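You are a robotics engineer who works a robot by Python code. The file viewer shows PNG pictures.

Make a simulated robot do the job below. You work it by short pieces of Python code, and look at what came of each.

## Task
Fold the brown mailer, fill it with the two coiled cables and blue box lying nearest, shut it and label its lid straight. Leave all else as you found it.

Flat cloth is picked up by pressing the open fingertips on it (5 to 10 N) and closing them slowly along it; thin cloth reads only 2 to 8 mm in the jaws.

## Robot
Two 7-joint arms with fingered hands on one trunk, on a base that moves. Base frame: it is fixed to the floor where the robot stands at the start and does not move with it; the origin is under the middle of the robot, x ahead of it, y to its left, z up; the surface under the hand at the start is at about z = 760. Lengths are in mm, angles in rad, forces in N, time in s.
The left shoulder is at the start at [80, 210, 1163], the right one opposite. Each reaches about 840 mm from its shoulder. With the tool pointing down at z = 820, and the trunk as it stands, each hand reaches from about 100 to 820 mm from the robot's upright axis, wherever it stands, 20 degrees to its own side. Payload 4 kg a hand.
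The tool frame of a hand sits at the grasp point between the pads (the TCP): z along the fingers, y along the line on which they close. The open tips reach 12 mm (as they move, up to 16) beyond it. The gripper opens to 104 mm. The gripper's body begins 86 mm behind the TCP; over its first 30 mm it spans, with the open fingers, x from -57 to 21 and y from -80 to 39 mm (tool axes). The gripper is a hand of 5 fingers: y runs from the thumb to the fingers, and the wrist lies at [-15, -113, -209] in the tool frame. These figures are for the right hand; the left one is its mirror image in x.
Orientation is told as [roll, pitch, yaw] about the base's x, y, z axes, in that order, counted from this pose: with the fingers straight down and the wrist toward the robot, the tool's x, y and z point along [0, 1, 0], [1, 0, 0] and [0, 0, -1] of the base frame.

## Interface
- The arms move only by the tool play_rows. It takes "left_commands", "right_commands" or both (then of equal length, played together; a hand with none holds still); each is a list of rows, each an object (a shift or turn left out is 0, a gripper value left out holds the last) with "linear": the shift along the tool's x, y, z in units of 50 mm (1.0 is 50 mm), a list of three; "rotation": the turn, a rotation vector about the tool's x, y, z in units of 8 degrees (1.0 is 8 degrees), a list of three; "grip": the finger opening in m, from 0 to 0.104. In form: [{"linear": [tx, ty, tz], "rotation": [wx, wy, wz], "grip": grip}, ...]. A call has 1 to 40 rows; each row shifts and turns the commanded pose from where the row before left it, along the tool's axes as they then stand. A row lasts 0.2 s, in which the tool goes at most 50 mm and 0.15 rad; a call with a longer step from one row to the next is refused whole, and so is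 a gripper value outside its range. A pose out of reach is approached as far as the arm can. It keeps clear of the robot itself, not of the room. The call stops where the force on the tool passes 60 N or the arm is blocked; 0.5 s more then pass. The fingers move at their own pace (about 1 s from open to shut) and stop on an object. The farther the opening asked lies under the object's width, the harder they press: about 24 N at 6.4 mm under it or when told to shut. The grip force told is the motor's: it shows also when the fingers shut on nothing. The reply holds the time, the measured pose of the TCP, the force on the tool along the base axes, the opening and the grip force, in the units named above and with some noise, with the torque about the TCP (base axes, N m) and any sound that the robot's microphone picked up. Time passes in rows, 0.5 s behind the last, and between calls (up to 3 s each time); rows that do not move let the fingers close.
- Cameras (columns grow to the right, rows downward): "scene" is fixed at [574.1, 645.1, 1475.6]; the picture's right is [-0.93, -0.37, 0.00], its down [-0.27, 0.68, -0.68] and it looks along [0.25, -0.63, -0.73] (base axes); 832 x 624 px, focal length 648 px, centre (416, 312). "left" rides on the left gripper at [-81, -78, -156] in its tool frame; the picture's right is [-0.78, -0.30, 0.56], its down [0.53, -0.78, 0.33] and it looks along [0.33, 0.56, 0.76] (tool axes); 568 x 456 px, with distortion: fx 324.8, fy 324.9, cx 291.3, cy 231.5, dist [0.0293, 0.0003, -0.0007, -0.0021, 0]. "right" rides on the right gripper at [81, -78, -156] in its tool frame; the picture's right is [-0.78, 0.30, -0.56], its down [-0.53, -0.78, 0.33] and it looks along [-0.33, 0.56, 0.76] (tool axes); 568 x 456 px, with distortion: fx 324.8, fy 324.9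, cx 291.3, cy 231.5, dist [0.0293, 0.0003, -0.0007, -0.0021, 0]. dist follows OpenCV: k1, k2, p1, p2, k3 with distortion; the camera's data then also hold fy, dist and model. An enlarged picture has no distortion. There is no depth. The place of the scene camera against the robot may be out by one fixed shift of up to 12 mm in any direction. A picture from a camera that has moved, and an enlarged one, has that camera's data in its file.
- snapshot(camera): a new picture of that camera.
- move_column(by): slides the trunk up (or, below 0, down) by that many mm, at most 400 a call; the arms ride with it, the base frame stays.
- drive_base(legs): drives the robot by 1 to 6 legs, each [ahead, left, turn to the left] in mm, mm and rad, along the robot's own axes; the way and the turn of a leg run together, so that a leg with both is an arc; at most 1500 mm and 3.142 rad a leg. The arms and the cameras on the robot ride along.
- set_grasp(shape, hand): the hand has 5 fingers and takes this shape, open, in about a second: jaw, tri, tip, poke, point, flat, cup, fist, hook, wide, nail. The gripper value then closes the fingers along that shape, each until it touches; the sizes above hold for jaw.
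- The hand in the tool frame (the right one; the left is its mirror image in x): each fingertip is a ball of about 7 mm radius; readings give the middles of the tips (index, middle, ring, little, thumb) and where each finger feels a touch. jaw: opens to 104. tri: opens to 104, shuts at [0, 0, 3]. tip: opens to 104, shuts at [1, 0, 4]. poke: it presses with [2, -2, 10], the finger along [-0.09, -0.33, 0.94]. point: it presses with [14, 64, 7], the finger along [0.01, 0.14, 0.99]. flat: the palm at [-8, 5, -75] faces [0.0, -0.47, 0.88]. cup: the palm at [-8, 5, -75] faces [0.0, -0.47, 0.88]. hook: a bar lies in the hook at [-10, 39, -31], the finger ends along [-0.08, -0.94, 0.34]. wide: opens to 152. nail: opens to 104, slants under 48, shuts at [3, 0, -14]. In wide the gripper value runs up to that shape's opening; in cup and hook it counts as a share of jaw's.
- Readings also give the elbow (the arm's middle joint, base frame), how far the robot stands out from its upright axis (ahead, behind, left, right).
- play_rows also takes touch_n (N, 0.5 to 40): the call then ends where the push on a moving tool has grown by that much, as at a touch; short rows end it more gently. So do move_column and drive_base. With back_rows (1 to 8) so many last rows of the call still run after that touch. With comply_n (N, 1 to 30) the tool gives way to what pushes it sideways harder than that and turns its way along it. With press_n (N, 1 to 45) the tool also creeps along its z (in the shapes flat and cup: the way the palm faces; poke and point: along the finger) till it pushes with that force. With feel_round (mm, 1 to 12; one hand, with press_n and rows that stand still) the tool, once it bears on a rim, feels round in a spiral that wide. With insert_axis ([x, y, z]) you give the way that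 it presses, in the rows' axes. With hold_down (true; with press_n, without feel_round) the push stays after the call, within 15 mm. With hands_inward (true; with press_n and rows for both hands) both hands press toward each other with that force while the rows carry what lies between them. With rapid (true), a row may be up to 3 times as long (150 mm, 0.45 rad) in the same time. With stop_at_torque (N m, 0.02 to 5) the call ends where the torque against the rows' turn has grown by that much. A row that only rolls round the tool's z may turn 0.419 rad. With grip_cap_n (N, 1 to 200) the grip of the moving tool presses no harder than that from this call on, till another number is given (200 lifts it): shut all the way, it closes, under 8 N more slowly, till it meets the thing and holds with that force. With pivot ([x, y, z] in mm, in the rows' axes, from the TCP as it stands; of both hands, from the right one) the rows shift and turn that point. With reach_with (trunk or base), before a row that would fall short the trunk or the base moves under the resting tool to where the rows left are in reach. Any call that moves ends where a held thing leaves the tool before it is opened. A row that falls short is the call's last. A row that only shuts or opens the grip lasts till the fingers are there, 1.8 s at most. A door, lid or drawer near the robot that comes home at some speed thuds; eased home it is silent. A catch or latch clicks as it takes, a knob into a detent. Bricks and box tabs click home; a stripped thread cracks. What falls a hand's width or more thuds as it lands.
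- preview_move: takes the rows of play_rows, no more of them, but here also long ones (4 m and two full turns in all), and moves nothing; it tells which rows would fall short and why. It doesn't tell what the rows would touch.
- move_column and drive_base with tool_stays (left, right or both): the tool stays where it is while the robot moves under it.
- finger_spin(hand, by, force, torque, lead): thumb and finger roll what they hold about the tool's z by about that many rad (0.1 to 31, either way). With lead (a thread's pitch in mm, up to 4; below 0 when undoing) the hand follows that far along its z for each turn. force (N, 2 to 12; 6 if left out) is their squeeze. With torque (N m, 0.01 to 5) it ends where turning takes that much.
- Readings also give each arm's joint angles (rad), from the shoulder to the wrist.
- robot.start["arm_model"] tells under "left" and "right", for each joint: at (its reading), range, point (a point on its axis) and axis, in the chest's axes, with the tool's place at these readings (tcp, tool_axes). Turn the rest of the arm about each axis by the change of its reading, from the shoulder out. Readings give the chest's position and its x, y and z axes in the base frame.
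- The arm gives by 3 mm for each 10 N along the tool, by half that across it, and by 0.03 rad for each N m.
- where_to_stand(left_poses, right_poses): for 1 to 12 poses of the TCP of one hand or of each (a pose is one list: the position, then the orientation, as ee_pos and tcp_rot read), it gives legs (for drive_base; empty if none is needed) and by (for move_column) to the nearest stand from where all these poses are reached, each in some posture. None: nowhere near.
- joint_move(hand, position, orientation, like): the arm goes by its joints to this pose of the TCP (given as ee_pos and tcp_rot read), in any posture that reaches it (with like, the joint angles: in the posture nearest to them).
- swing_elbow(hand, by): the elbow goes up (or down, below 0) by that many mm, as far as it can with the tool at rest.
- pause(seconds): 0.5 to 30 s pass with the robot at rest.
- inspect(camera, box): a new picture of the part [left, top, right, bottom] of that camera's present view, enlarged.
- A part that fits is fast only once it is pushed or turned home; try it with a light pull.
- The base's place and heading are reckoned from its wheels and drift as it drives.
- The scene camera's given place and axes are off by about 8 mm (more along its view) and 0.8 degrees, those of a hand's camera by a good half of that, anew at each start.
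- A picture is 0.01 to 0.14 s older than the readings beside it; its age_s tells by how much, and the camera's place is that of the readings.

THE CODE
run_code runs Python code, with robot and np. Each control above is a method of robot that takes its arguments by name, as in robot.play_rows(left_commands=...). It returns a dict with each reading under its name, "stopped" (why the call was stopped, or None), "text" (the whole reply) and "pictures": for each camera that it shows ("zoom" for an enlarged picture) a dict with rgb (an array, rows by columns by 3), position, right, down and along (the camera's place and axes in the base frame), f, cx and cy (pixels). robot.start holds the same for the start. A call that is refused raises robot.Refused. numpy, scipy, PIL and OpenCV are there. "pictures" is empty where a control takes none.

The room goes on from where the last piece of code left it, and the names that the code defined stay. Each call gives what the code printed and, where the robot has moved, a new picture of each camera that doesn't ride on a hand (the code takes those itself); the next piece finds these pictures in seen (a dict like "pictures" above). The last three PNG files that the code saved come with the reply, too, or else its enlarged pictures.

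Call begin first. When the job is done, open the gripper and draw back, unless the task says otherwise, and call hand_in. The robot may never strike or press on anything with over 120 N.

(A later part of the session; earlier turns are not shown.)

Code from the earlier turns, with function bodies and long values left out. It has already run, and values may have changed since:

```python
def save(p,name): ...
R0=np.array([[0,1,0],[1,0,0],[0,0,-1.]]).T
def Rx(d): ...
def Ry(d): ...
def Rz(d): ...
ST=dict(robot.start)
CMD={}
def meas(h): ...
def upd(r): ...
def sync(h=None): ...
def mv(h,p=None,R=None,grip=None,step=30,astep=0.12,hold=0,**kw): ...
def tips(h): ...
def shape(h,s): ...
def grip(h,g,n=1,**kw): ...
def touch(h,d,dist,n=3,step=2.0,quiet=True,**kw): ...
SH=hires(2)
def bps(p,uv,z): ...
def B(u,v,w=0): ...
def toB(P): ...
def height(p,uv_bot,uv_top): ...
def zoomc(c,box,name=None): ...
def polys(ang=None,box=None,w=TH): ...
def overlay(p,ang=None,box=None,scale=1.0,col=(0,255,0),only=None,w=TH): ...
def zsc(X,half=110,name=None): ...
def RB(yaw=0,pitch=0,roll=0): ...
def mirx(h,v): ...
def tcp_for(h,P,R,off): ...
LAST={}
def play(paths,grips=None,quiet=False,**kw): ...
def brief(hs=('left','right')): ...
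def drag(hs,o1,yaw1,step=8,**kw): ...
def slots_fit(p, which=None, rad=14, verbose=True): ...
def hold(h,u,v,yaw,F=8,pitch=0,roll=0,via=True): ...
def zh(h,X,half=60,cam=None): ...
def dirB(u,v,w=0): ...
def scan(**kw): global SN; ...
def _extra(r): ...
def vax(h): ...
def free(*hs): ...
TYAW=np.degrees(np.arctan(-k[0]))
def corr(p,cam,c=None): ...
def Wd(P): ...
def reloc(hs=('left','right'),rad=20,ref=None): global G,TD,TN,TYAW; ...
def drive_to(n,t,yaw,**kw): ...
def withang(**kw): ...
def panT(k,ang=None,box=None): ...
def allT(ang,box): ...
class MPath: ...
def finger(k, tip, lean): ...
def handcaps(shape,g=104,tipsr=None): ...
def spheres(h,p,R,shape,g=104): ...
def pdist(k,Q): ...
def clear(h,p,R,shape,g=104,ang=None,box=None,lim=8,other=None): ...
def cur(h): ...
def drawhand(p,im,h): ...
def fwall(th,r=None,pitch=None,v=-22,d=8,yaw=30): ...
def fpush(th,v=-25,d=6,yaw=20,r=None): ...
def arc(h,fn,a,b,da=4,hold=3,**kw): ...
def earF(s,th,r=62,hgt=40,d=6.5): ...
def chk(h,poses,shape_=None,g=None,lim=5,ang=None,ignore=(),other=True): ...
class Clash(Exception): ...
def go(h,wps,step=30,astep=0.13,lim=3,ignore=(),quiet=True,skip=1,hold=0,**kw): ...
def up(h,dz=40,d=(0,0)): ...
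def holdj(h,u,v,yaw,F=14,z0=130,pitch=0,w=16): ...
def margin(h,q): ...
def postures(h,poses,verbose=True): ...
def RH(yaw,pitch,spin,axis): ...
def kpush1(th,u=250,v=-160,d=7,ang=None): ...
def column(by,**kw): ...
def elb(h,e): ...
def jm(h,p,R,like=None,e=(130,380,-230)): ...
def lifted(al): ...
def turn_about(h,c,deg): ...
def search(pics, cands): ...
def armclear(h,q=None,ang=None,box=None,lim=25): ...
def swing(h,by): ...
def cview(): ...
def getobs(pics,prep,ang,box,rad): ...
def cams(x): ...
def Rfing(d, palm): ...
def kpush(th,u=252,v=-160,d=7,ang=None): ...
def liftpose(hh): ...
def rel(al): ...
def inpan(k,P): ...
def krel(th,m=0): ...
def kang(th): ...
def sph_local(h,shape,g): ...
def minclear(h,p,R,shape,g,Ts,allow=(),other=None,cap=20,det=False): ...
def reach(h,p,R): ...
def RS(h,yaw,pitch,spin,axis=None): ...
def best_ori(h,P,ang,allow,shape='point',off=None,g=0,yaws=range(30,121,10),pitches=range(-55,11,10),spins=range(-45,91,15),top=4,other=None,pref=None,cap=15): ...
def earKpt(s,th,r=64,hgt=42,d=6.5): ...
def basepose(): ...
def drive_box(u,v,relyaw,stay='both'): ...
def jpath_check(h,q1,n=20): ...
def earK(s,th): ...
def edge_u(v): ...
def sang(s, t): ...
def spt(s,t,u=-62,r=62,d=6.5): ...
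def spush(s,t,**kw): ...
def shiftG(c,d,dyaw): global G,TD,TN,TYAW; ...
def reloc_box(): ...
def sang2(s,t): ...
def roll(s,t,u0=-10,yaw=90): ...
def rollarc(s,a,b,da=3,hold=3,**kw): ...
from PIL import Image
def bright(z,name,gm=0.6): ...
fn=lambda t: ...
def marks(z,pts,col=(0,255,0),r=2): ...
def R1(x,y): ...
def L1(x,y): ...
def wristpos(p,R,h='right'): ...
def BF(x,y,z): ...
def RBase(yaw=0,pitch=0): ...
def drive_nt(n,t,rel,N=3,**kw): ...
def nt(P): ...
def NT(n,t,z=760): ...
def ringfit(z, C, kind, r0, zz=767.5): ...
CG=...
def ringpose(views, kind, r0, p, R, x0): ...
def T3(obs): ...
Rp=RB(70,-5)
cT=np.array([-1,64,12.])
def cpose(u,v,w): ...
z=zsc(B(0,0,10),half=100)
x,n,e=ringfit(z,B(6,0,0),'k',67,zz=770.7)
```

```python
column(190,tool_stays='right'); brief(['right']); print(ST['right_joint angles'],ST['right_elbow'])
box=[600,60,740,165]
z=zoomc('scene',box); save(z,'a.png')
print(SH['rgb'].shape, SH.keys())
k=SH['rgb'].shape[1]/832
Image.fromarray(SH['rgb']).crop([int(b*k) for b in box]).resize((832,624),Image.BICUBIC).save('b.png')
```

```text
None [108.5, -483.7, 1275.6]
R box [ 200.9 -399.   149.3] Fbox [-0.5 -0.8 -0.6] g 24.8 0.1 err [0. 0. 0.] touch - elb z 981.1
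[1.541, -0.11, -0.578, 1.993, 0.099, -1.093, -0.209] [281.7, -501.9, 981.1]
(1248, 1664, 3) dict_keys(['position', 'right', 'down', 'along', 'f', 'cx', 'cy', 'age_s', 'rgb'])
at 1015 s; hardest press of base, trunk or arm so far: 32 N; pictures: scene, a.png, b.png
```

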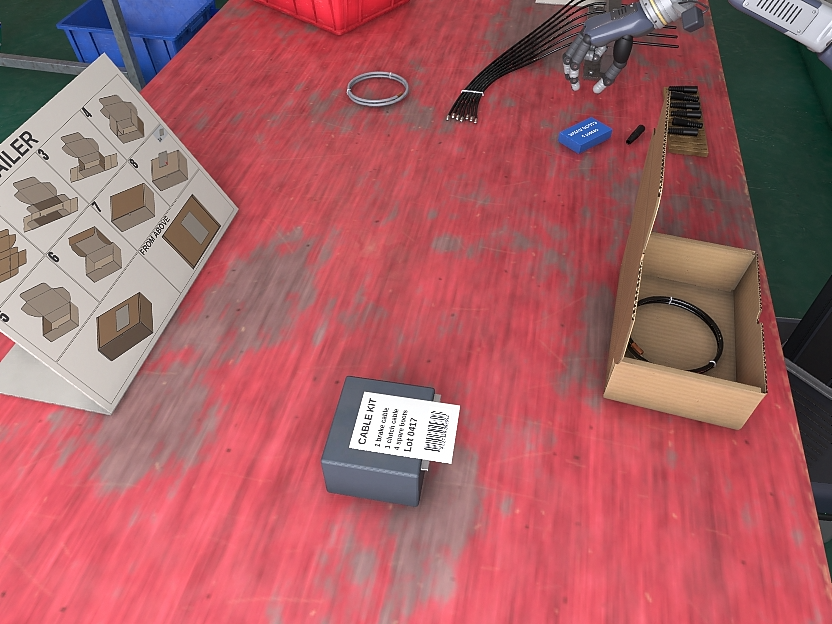

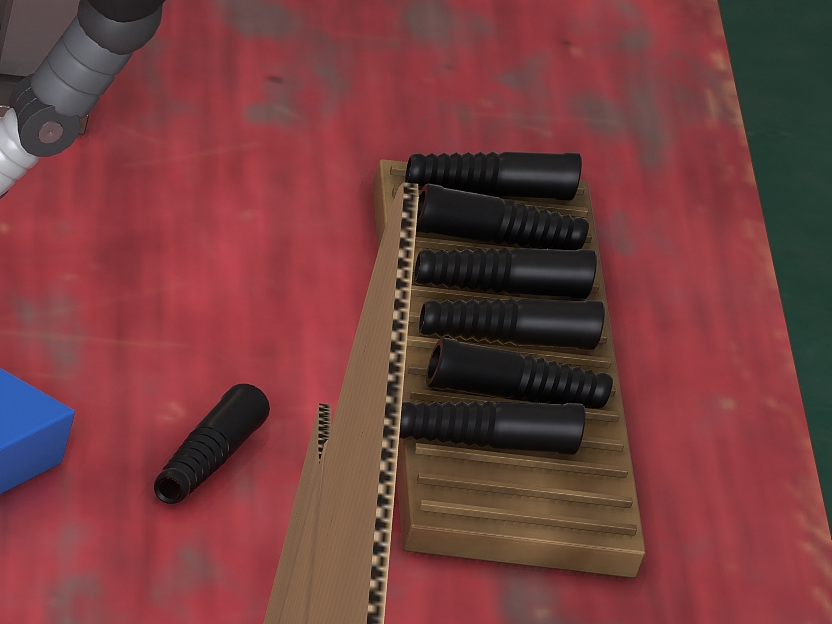

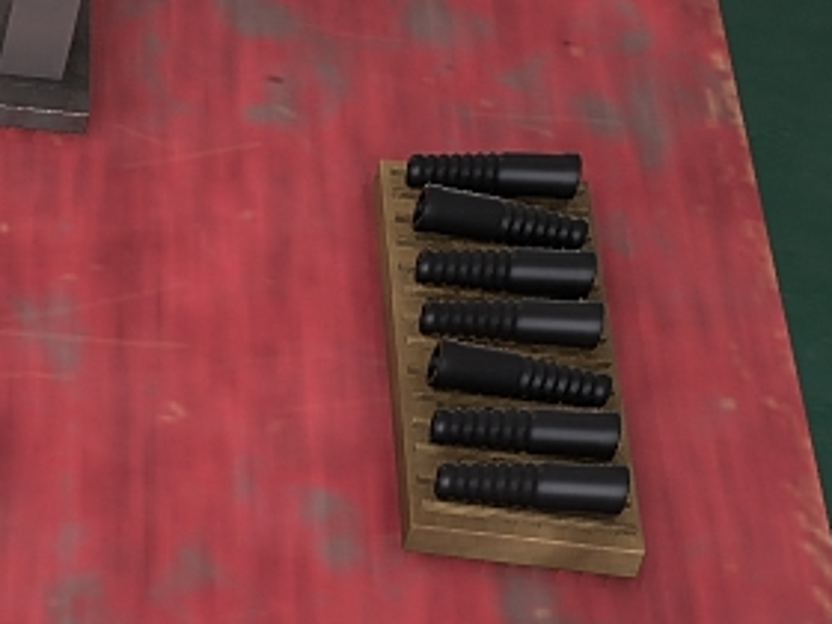

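```python
upd(robot.pause(seconds=3))
z=zoomc('scene',[615,110,725,170]); save(z,'a.png')
z2=zoomc('scene',[615,115,660,150]); save(z2,'b.png')
S0c=corr(SH,'scene')
def P0(px,zz): # from the old crop's pixel
    uv=np.array([[(600+px[0]*140/832)*2,(60+px[1]*105/624)*2]]); return bps(S0c,uv,zz)[0]
print(height(S0c,((600+638*140/832)*2,(60+576*105/624)*2),((600+644*140/832)*2,(60+551*105/624)*2)))
for zz in (780,785):
    print([nt(P0(a,zz)).round(1) for a in [(436,481),(629,490),(432,425),(620,435),(408,167),(581,175)]])
```

```text
(array([ 459.98, -532.97,  760.  ]), np.float64(8.919683410351809))
[array([ 130.5, -617.4]), array([  71.2, -625.3]), array([ 130.1, -650. ]), array([  71.4, -657. ]), array([ 130.2, -815.7]), array([  71.4, -823.1])]
[array([ 132.3, -609.2]), array([  73.5, -617. ]), array([ 132. , -641.5]), array([  73.7, -648.4]), array([ 132.1, -806.1]), array([  73.7, -813.3])]
at 1018 s; hardest press of base, trunk or arm so far: 32 N; pictures: scene, a.png, b.png
```

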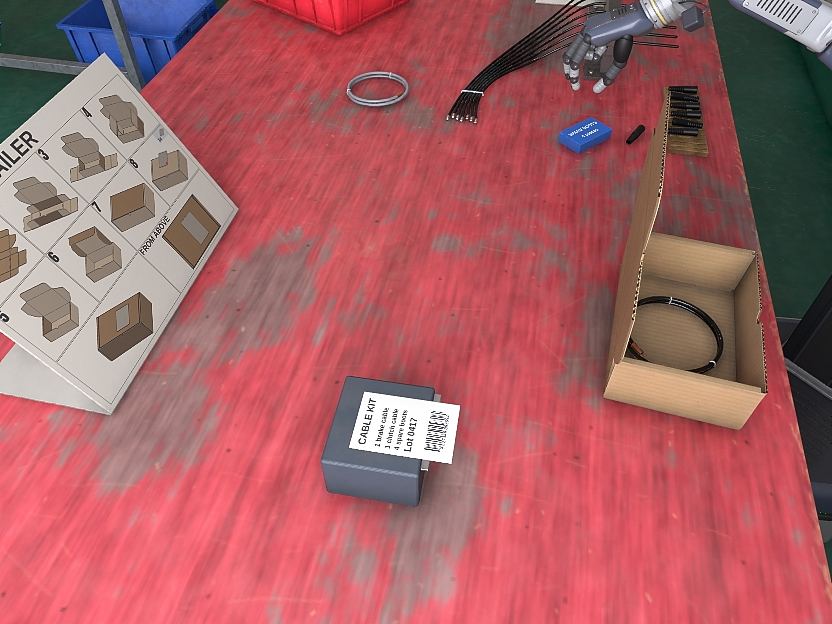

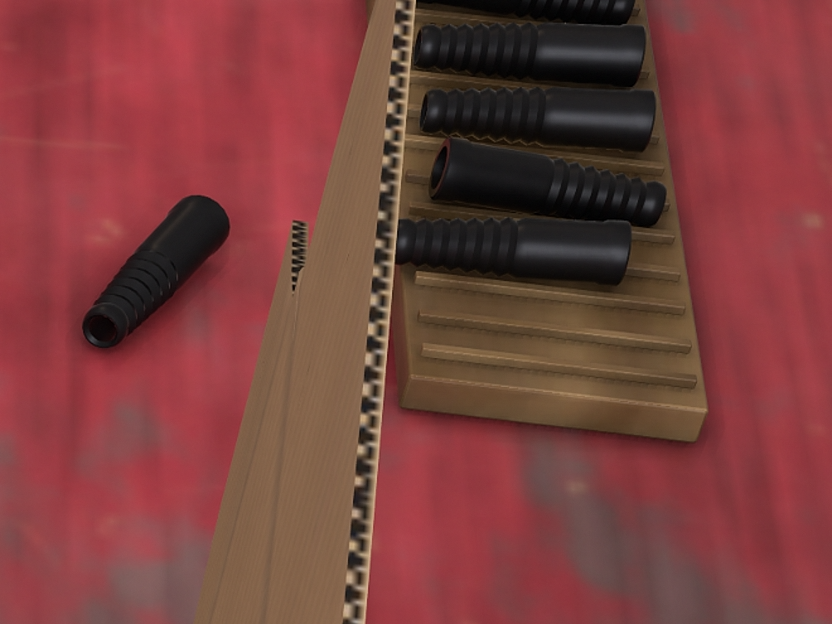

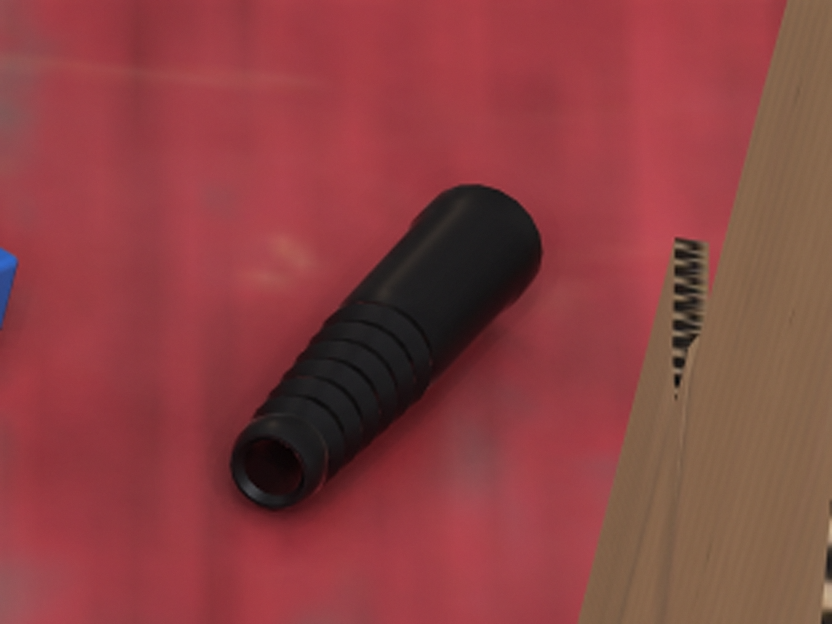

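```python
En=bps(z2,np.array([[272.,466.]]),766.2)[0]; Et=bps(z2,np.array([[484.,240.]]),768.2)[0]
print(nt(En),nt(Et),np.linalg.norm(En-Et)); yb=np.degrees(np.arctan2(*(En-Et)[1::-1])); print(yb)
Gn=P0((436,481),777); Gt=P0((629,490),777); yg=np.degrees(np.arctan2(*(Gn-Gt)[1::-1])); print(nt(Gn),nt(Gt),yg,np.linalg.norm(Gn-Gt))
for name,off in (('side',90),('end',0)):
    Pk=(En*0.42+Et*0.58 if off else (En+Et)/2)*[1,1,0]+[0,0,771]; Pl_=(Gn*0.42+Gt*0.58 if off else (Gn+Gt)/2)*[1,1,0]+[0,0,781]
    print(name,round(reach('right',Pk,Rz(yb+off)@R0)),round(reach('right',Pl_,Rz(yg+off)@R0)))
    PS=postures('right',[(Pk+[0,0,60],Rz(yb+off)@R0),(Pk,Rz(yb+off)@R0),(Pl_+[0,0,40],Rz(yg+off)@R0),(Pl_,Rz(yg+off)@R0)])
print(ST['right_joint angles'])
```

```text
[ 209.45 -617.59] [ 184.34 -669.74] 57.919308432195514
74.99527417730441
[ 129.37 -622.33] [  69.84 -630.22] 18.255688047710297 60.0514342073502
side 483 380
-8.07 [ 1.6   1.54 -2.54  1.32 -0.72  1.14  0.54] 81.0 [  56. -510.    8.] 1228
-8.07 [ 1.84  1.29 -2.12  1.32 -1.22  1.42  0.74] 81.0 [ -16. -487.  -72.] 1167
-8.08 [ 1.6   1.54 -2.54  1.32  2.42 -1.14 -2.6 ] 81.1 [  56. -510.    9.] 1228
-8.08 [ 1.84  1.3  -2.13  1.32  1.92 -1.42 -2.4 ] 81.1 [ -16. -487.  -71.] 1166
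end 413 303
0.16 [ 1.32  0.05  0.26  1.67 -2.51  1.84  1.46] 0.0 [  82. -205. -300.] 975
0.16 [ 1.32  0.05  0.26  1.67  0.64 -1.84 -1.68] 0.0 [  82. -204. -300.] 975
0.08 [ 0.42  0.14  1.26  1.67 -2.64  1.9   1.36] 0.2 [ 117. -207. -298.] 977
0.08 [ 1.78  0.05 -0.22  1.67 -2.48  1.83  1.48] 0.1 [  74. -205. -300.] 975
0.06 [ 0.36  0.16  1.33  1.67  0.47 -1.92 -1.8 ] 0.3 [ 126. -207. -296.] 977
0.02 [ 1.77  0.05 -0.22  1.67  0.66 -1.83 -1.66] 0.1 [  75. -205. -300.] 975
[1.539, -0.108, -0.578, 1.995, 0.099, -1.094, -0.208]
at 1018 s; hardest press of base, trunk or arm so far: 32 N; pictures: none, as the robot has not moved
```

```python
shape('right','tip'); grip('right',78,quiet=True)
Pk=(En+Et)/2*[1,1,0]+[0,0,771]; Rk=Rz(yb)@R0
go('right',[(Pk+[0,0,110],Rk)],step=20,astep=0.1)
print(ST['right_joint angles'],ST['right_elbow'],nt(ST['right_elbow']))
go('right',[(Pk+[0,0,45],Rk)],step=15,hold=2)
print(ST['right_joint angles'],ST['right_elbow'],nt(ST['right_elbow']))
zr=zh('right',Pk,half=110)
Image.fromarray(marks(zr,[En,Et,Gn,Gt])).resize((1136,912)).save('a.png')
print(np.array(ST['right_fingertips']))
```

```text
extra: {'hardest press of base, trunk or arm so far': '32 N', 'stops so far': 1}
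  extra: {'hardest press of base, trunk or arm so far': '32 N', 'stops so far': 1}
[1.587, 0.108, -0.014, 1.789, 0.693, -1.983, -1.557] [341.0, -523.8, 975.8] [ -51.9  -578.04]
  extra: {'hardest press of base, trunk or arm so far': '32 N', 'stops so far': 1}
[1.576, 0.044, -0.003, 1.628, 0.646, -1.805, -1.703] [323.6, -514.9, 975.2] [ -67.34 -566.06]
[[  0.   45.9   3.8]
 [ -9.2  -2.6 -47.1]
 [-24.4  -6.5 -55.2]
 [-37.   -7.7 -62.4]
 [ -0.1 -46.4   3.8]]
at 1024 s; hardest press of base, trunk or arm so far: 32 N; pictures: scene, a.png
```

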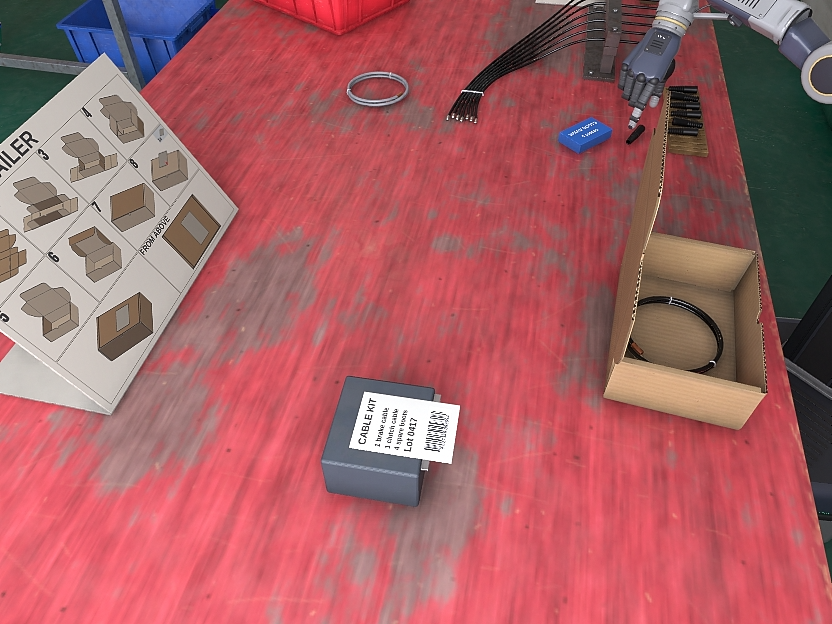

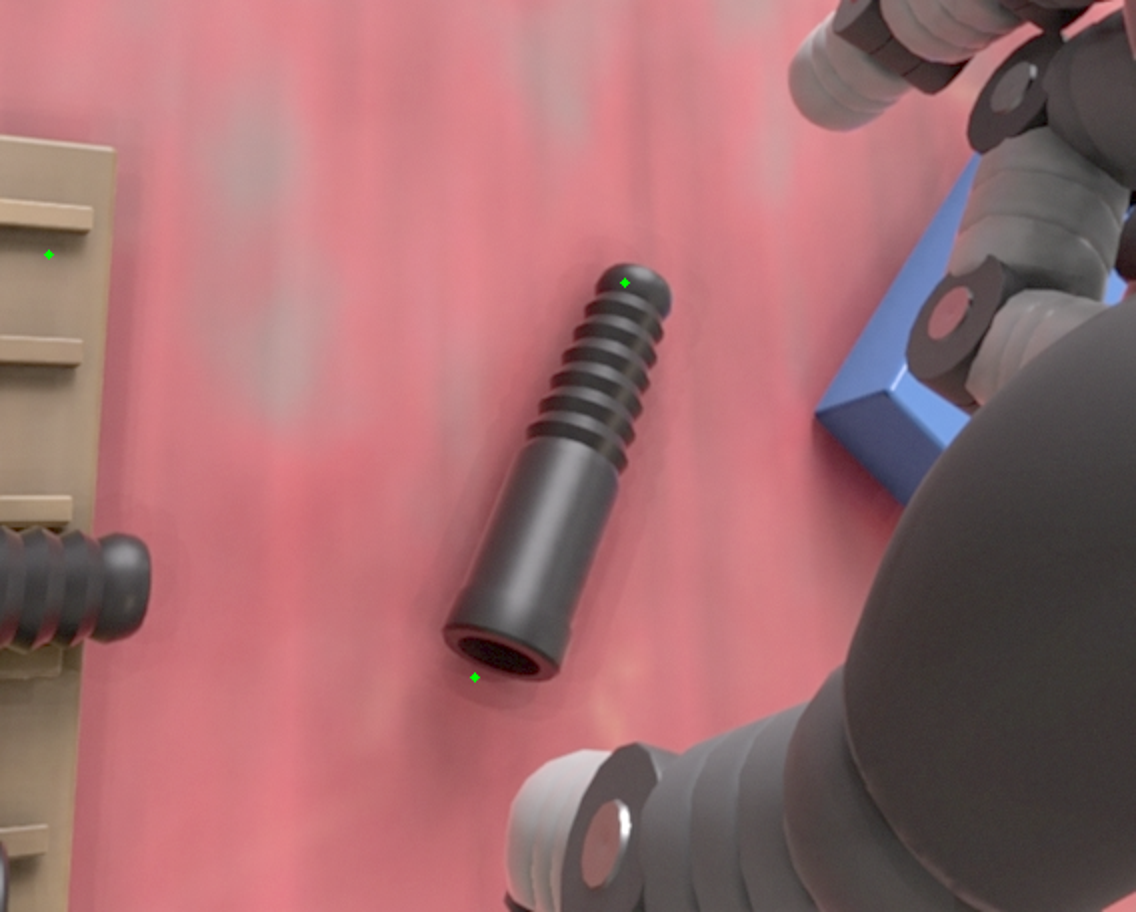

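```python
_extra0=_extra
def _extra(r): return {k:v for k,v in _extra0(r).items() if not k.startswith('hardest') and not k.startswith('stops so far')}
En2=bps(zr,np.array([[637.,282.]])/2,766.2)[0]; Et2=bps(zr,np.array([[500.,656.]])/2,768.2)[0]
print(En2-En,Et2-Et,np.linalg.norm(En2-Et2))
print(T3([(z2,np.array([272.,466.])),(zr,np.array([637.,282.])/2)]),T3([(z2,np.array([484.,240.])),(zr,np.array([500.,656.])/2)]))
yb=np.degrees(np.arctan2(*(En2-Et2)[1::-1])); Rk=Rz(yb)@R0; Pk=(En2+Et2)/2*[1,1,0]+[0,0,771]
mv('right',Pk+[0,0,9],Rk,step=10,hold=3)
e=meas('right')[0]-CMD['right'][0]
touch('right',[0,0,-1],14,n=2,step=1.2)
print(tips('right')[[0,4]],En2,Et2)
save(zh('right',Pk,half=110),'a.png')
```

```text
[2.11 0.31 0.  ] [3.27 2.38 0.  ] 55.625935687779
[ 605.96 -513.96  766.76] [ 591.22 -567.69  770.17]
R box [  93.2 -503.9   20.9] Fbox [ 0.5 -0.3 -0.7] g 78.8 0.0 err [ 0.1 -0.8  0.9] touch - elb z 977.6
  STOP: stopped in row 10 (right hand): the force on the tool changed by as much as was asked; the
[[ 612.06 -497.35  767.15]
 [ 589.07 -586.74  767.05]] [ 607.25 -513.8   766.2 ] [ 593.43 -567.64  768.2 ]
at 1028 s; hardest press of base, trunk or arm so far: 32 N; pictures: scene, a.png
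```

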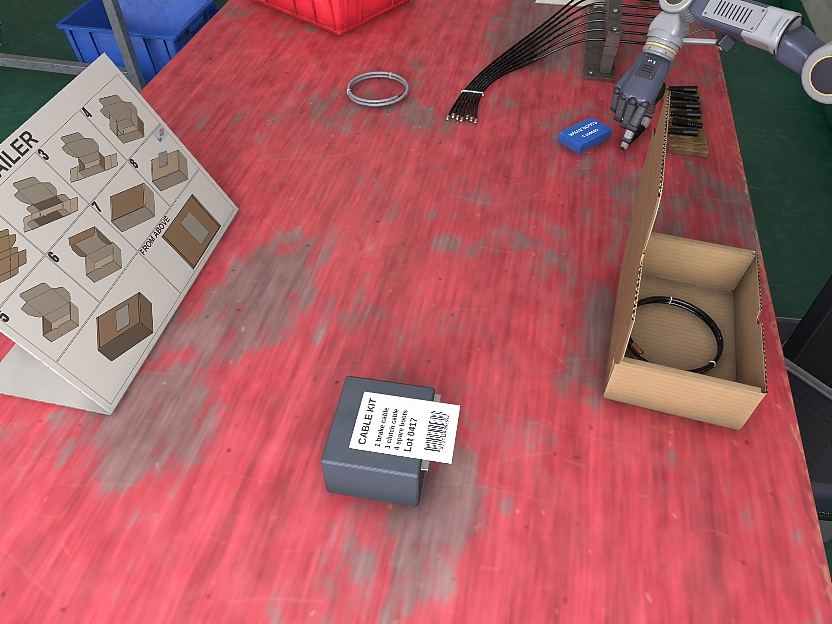

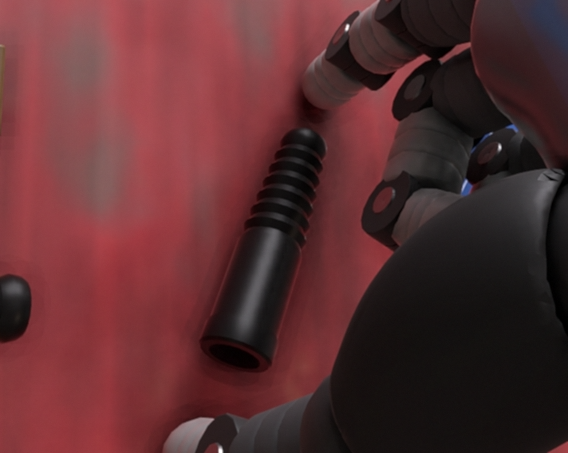

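```python
mv('right',CMD['right'][0]+[0,0,1.5],quiet=True)
grip('right',0,n=4,grip_cap_n=6)
print(LAST['right_touch'],tips('right')[[0,4]])
sync('right'); mv('right',CMD['right'][0]+[0,0,45],step=6,hold=2)
save(zh('right',CMD['right'][0],half=110),'a.png')
```

```text
R box [  93.2 -503.5   12.3] Fbox [0.1 0.1 0.2] g 48.8 5.4 err [-0.3  0.7 -0.1] touch it elb z 976.4
[[0.0, 26.5, 2.9], None, None, None, [-0.1, -29.1, -0.1]] [[ 608.54 -512.86  768.42]
 [ 591.12 -574.46  769.77]]
R box [  93.3 -504.3   57.2] Fbox [ 0.  -0.3 -0. ] g 48.7 6.0 err [ 0.2 -0.8 -0.1] touch it elb z 973.3
at 1033 s; hardest press of base, trunk or arm so far: 32 N; pictures: scene, a.png
```

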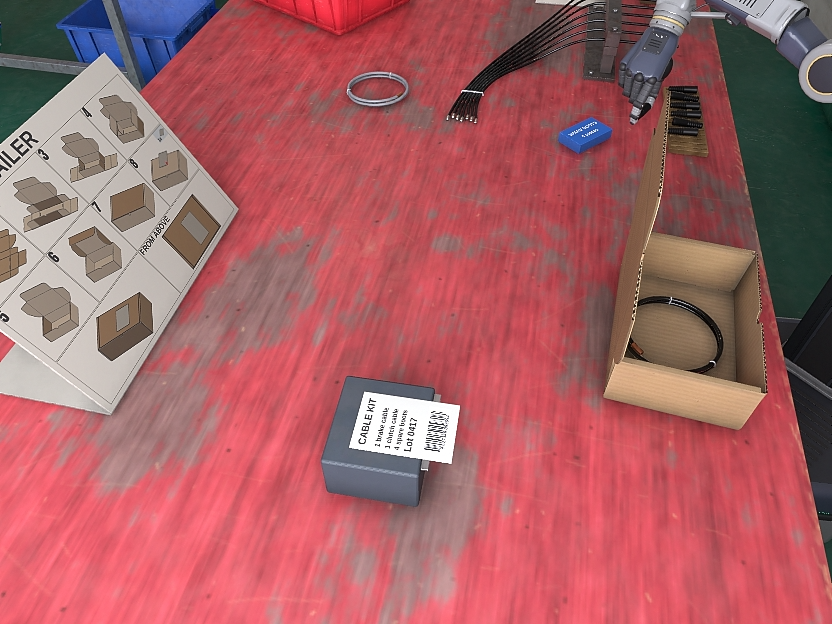

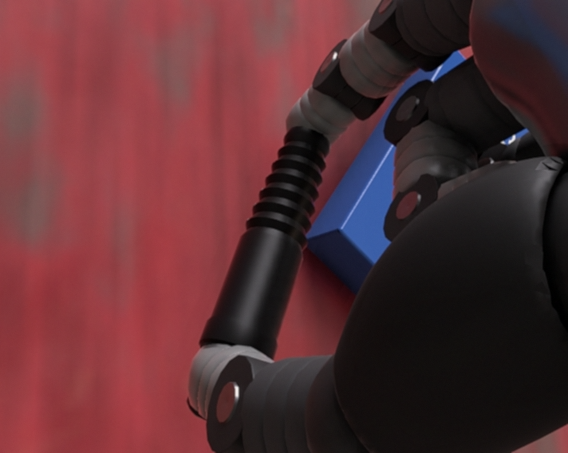

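```python
Pl_=(Gn+Gt)/2*[1,1,0]+[2.5,1.3,781]; Rg=Rz(yg)@R0
go('right',[(Pl_+[0,0,35],Rg)],step=10,astep=0.06,hold=3)
print(ST['right_joint angles'],ST['right_elbow'],nt(ST['right_elbow']))
zr=zh('right',Pl_,half=130)
d=Rz(yg)@np.array([1,0,0]); s_=Rz(yg)@np.array([0,1,0])
Image.fromarray(marks(zr,[Pl_*[1,1,0]+[0,0,772]+d*a+s_*b for a in (-30,0,30) for b in (-8,8)],r=1)).resize((1136,912)).save('a.png')
```

```text
[1.569, -0.661, 0.147, 2.072, 0.681, -1.086, -1.148] [157.6, -419.4, 1052.8] [-212.71 -441.38]
at 1037 s; hardest press of base, trunk or arm so far: 32 N; pictures: scene, a.png
```

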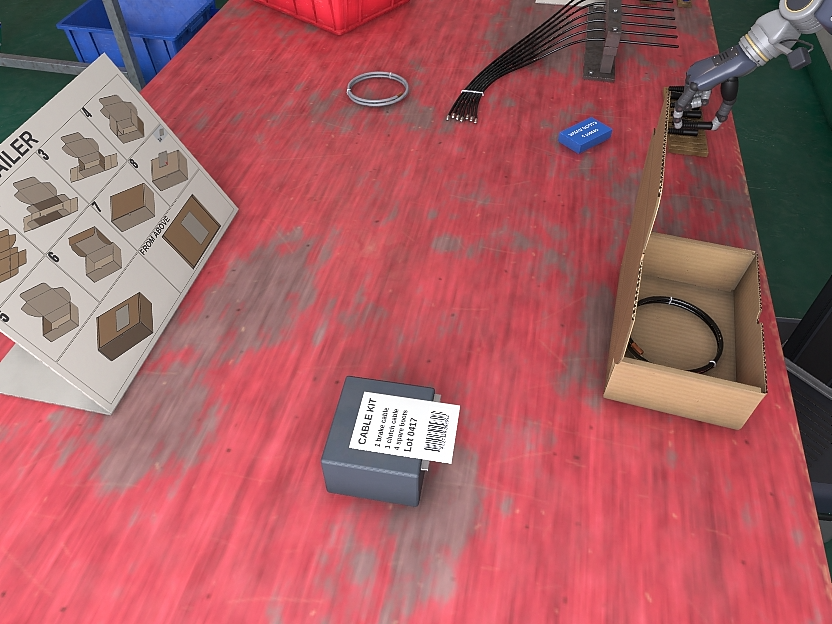

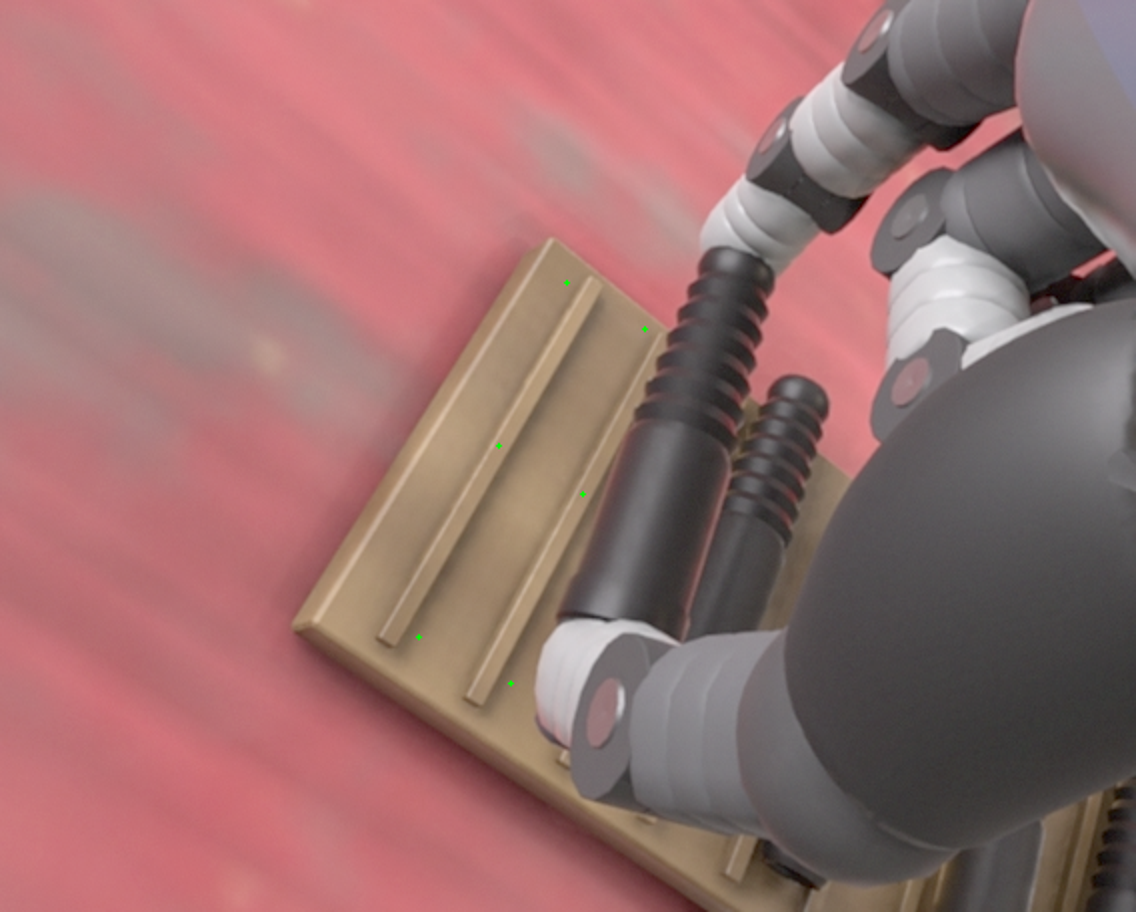

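```python
a1,a2,b2=bps(zr,np.array([[594,282],[387,638],[476,698]])/2.,771)
yg=np.degrees(np.arctan2(*(a1-a2)[1::-1])); Cg=(a1+a2)/2+(b2-a2)/2; print(yg,TYAW,np.linalg.norm(a1-a2),np.linalg.norm(b2-a2),Cg,Pl_)
Rg=Rz(yg)@R0; Pl_=Cg*[1,1,0]+[0,0,781]
mv('right',Pl_+[0,0,14],Rg,step=8,astep=0.05,hold=3)
e=meas('right')[0]-CMD['right'][0]
touch('right',[0,0,-1],18,n=1.2,step=1.0)
print(tips('right')[[0,4]],LAST['right_touch'],ST['right_grip_width'])
z=zoomc('scene',[640,100,740,170]); save(z,'a.png'); bright(zh('right',Pl_,half=130),'b.png')
```

```text
10.729217912478171 10.707647896321395 65.59706575128915 16.083943951058313 [ 500.88 -542.66  771.  ] [ 501.32 -541.75  781.  ]
R box [  -3.6 -496.3   34.8] Fbox [-0.2  0.  -0.2] g 48.1 5.9 err [ 2.4 -1.  -0.2] touch it elb z 1059.4
  STOP: stopped in row 13 (right hand): the force on the tool changed by as much as was asked; the
[[ 529.96 -539.56  780.11]
 [ 466.87 -550.45  781.06]] [[0.3, 26.8, 2.0], None, None, None, [0.5, -29.0, -0.5]] 48.3
at 1042 s; hardest press of base, trunk or arm so far: 32 N; pictures: scene, a.png, b.png
```

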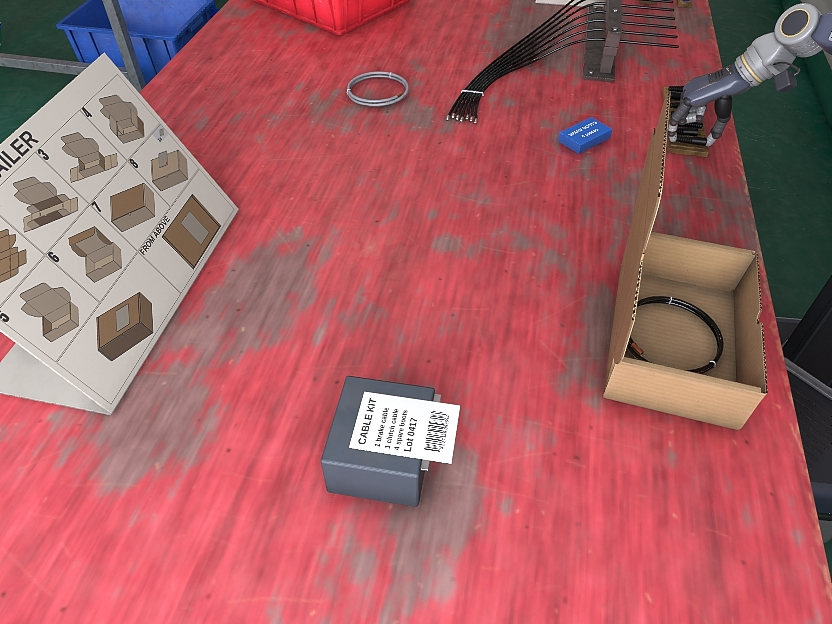

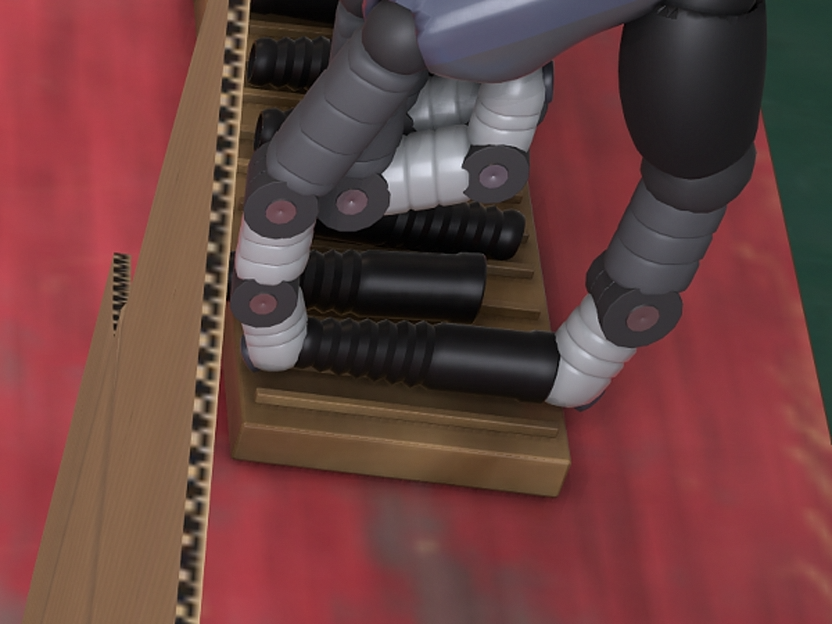

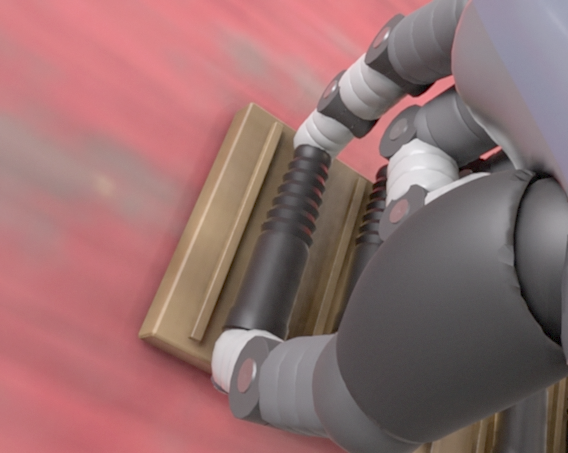

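```python
mv('right',CMD['right'][0]+Rz(yg)@[2.5,2,-2.5],step=1,hold=3)
print(tips('right')[[0,4]])
grip('right',62,n=2,quiet=True); grip('right',76,n=2)
mv('right',CMD['right'][0]+[0,0,40],step=8,hold=2,quiet=True)
box=[600,60,740,165]
z=zoomc('scene',box); save(z,'a.png'); zr=zh('right',Pl_+Rz(yg)@[0,-15,0],half=130); bright(zr,'b.png')
```

```text
R box [  -3.  -493.7   22.4] Fbox [-1.3 -0.6  3. ] g 47.9 5.7 err [0.6 0.9 1.1] touch it elb z 1057.6
[[ 532.64 -536.23  778.65]
 [ 469.57 -547.19  779.72]]
R box [  -3.7 -493.4   21.7] Fbox [-0.1  0.4 -0.1] g 78.2 0.0 err [-0.1  1.1  0.4] touch - elb z 1056.6
at 1048 s; hardest press of base, trunk or arm so far: 32 N; pictures: scene, a.png, b.png
```

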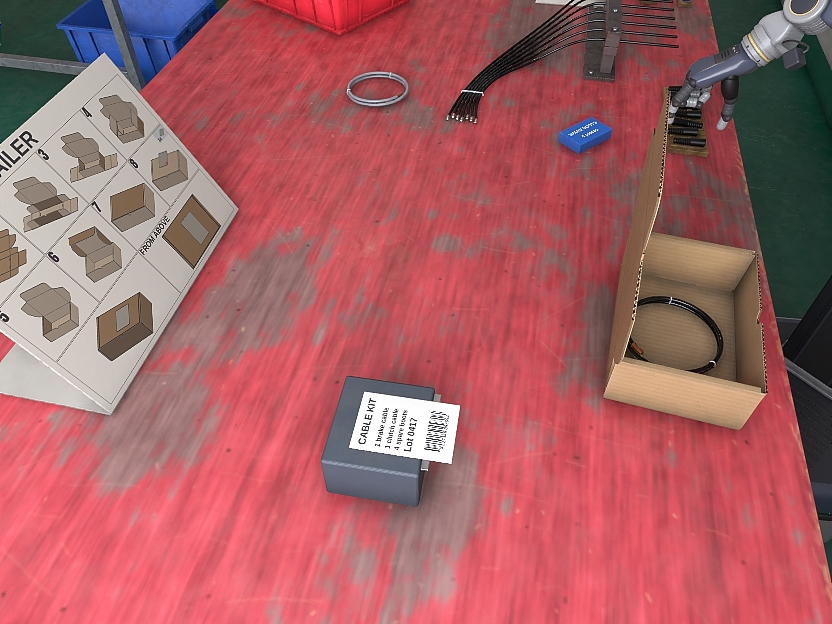

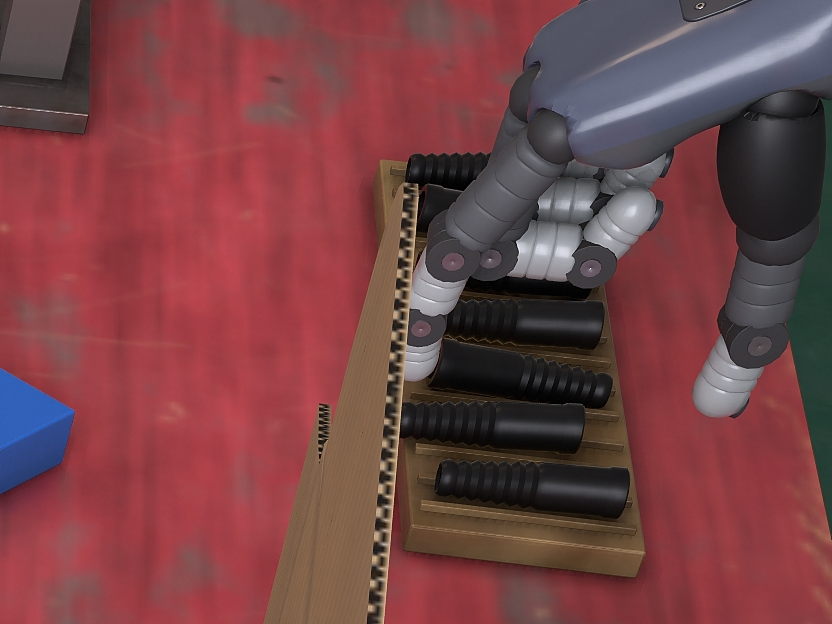

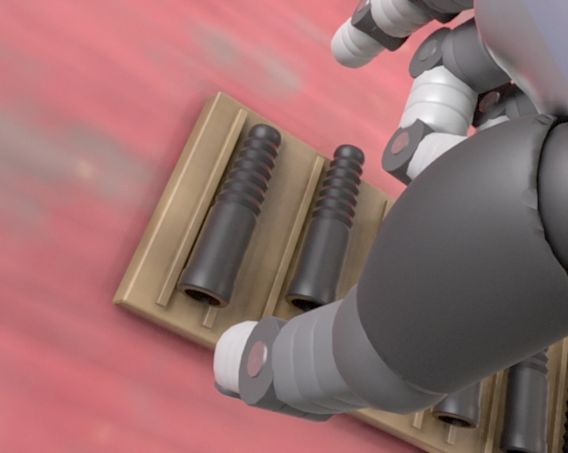

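```python
e2=bps(zr,np.array([[349.,150.]]),776)[0]; e1=bps(zr,np.array([[265.,131.]]),776.5)[0]
print(Rz(-yg)@(e2-Pl_),Rz(-yg)@(e1-Pl_))
lat=(Rz(-yg)@(e2-e1))[1]; lon=(Rz(-yg)@(e2-e1))[0]
Q=Pl_+Rz(yg)@[6,-33,0]
mv('right',Q+[0,0,30],Rg,step=10,quiet=True,hold=1)
mv('right',Q+[0,0,0.5],Rg,step=6,hold=3)
print(Rz(-yg)@(tips('right')[0]-Pl_))
mv('right',Q+Rz(yg)@[-17,0,0.5],Rg,step=2,hold=3)
print(Rz(-yg)@(tips('right')[0]-Pl_))
mv('right',CMD['right'][0]+Rz(yg)@[8,0,0],Rg,step=4,quiet=True)
mv('right',CMD['right'][0]+[0,0,50],step=10,hold=2,quiet=True)
z=zoomc('scene',box); save(z,'a.png'); zr=zh('right',Pl_+Rz(yg)@[0,-15,0],half=130); bright(zr,'b.png')
```

```text
[ 39.31 -31.71  -5.  ] [28.14  1.28 -4.5 ]
R box [   3.2 -527.6   20.8] Fbox [ 0.1  0.2 -0.2] g 78.3 0.1 err [ 0.3 -0.1 -0.7] touch - elb z 1036.7
[ 51.83 -33.15  -4.48]
R box [ -12.7 -528.3   20.9] Fbox [-0.1  0.2 -0. ] g 78.3 0.1 err [ 1.3  0.7 -0.6] touch - elb z 1045.0
[ 35.98 -32.49  -4.38]
at 1056 s; hardest press of base, trunk or arm so far: 32 N; pictures: scene, a.png, b.png
```

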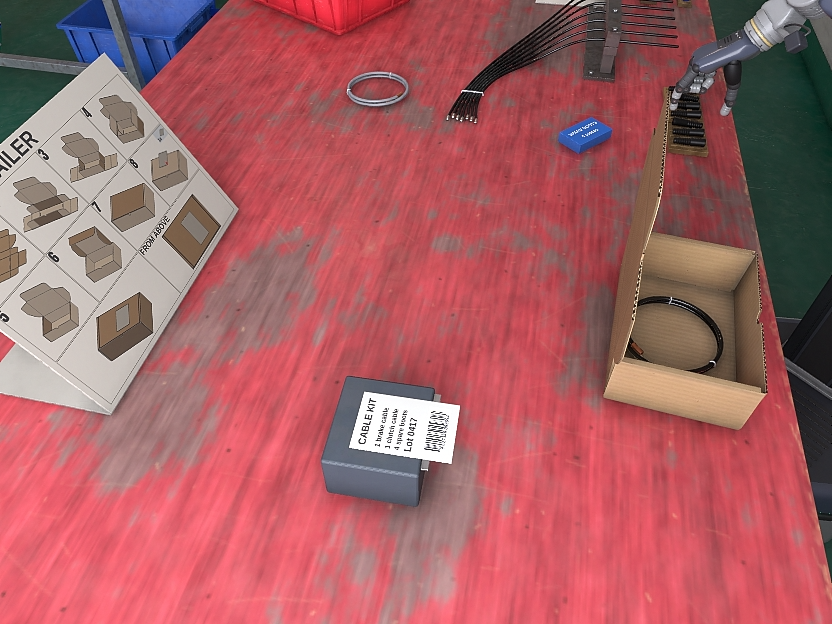

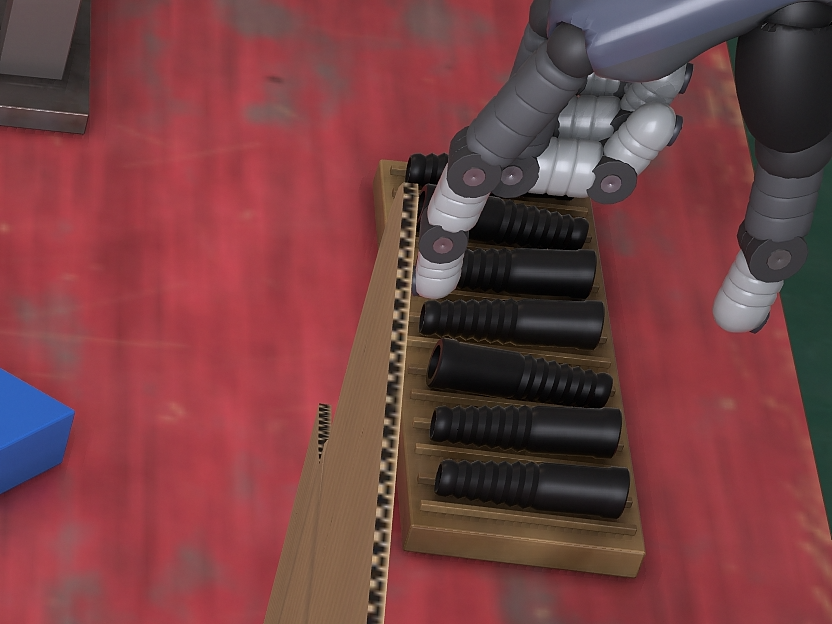

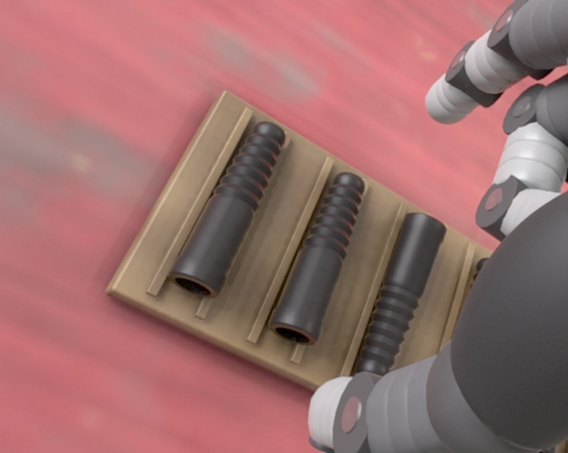

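```python
def elbinfo(h='right'):
    print(' ',h,'q',ST[h+'_joint angles'],'elbow',nt(ST[h+'_elbow']).round(),round(ST[h+'_elbow'][2]),'chest',round(ST['chest position'][2]),'reach',round(reach(h,*meas(h))))
shape('right','tri'); grip('right',30,quiet=True,grip_cap_n=24)
go('right',[(CMD['right'][0]*[1,1,0]+[0,0,870],None)]); elbinfo()
go('right',[(np.array([750,-500,890.]),Rz(0)@Ry(-10)@R0)]); elbinfo()
go('right',[(np.array([930,-490,890.]),Rz(-5)@Ry(-20)@R0)]); elbinfo()
swing('right',150); elbinfo()
```

```text
right q [1.532, -0.62, 0.271, 2.227, 0.665, -1.22, -0.946] elbow [-209. -449.] 1043 chest 1276 reach 228
  right q [1.342, 0.037, -0.281, 1.81, 0.016, -1.028, 0.003] elbow [ -72. -569.] 976 chest 1276 reach 341
  right q [1.206, 0.511, -0.325, 1.162, -0.154, -0.696, 0.384] elbow [  58. -623.] 1004 chest 1276 reach 481
None [547.5, -685.6, 1153.4] [1.653, 1.133, -1.819, 1.157, 0.119, -0.707, 1.504]
  right q [1.653, 1.133, -1.819, 1.157, 0.119, -0.707, 1.504] elbow [ 121. -775.] 1153 chest 1278 reach 482
at 1067 s; hardest press of base, trunk or arm so far: 32 N; pictures: scene
```

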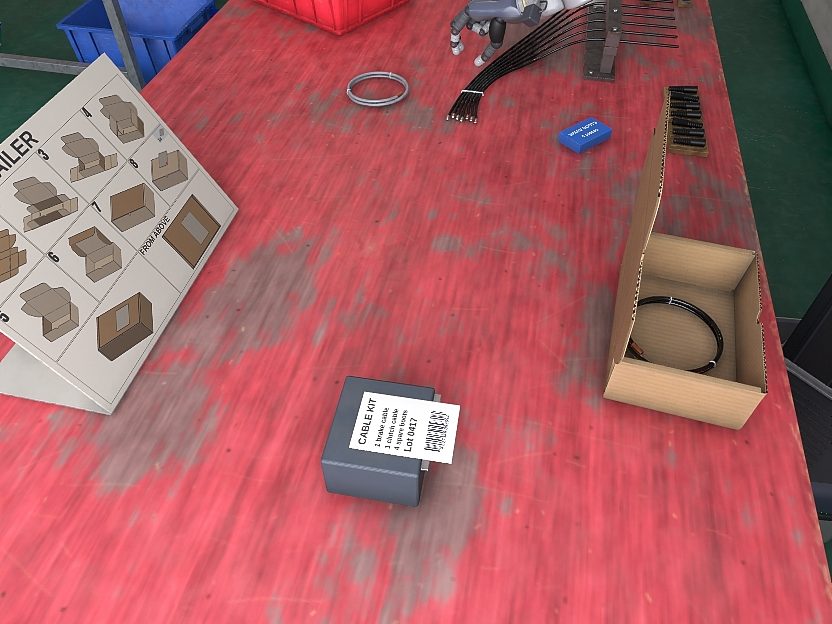

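```python
Rg_=Rz(-5)@Ry(-20)@R0
for tgt,dz in (([985,-495,880],-70),([1035,-498,870],-70),([1062,-499,850],-65)):
    go('right',[(np.array(tgt,float),Rg_)]); elbinfo()
    assert ST['right_elbow'][2]+dz*1.3>905
    column(dz,tool_stays='right'); elbinfo()
zr=zh('right',CG,half=130); save(zr,'a.png')
x,n,e=ringfit(zr,CG,'g',60.6); print(x,n,e,CG)
```

```text
right q [1.484, 1.145, -1.761, 0.831, 0.232, -0.532, 1.422] elbow [ 156. -741.] 1157 chest 1278 reach 534
None [108.8, -484.4, 1208.5]
  right q [1.548, 1.3, -1.791, 1.011, 0.415, -0.641, 1.342] elbow [ 154. -766.] 1131 chest 1208 reach 507
  right q [1.368, 1.29, -1.765, 0.651, 0.588, -0.478, 1.169] elbow [ 182. -724.] 1130 chest 1209 reach 557
None [108.7, -483.7, 1137.2]
  right q [1.429, 1.431, -1.758, 0.798, 0.738, -0.593, 1.077] elbow [ 183. -741.] 1099 chest 1137 reach 540
  right q [1.311, 1.379, -1.733, 0.548, 0.838, -0.489, 0.932] elbow [ 197. -712.] 1083 chest 1137 reach 569
None [107.5, -485.5, 1073.1]
  right q [1.356, 1.492, -1.703, 0.646, 0.934, -0.595, 0.855] elbow [ 194. -725.] 1052 chest 1073 reach 559
[1131.5  -504.74   60.97] 47 0.6098280120097286 [1128.15 -504.65  760.  ]
at 1074 s; hardest press of base, trunk or arm so far: 32 N; pictures: scene, a.png
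```

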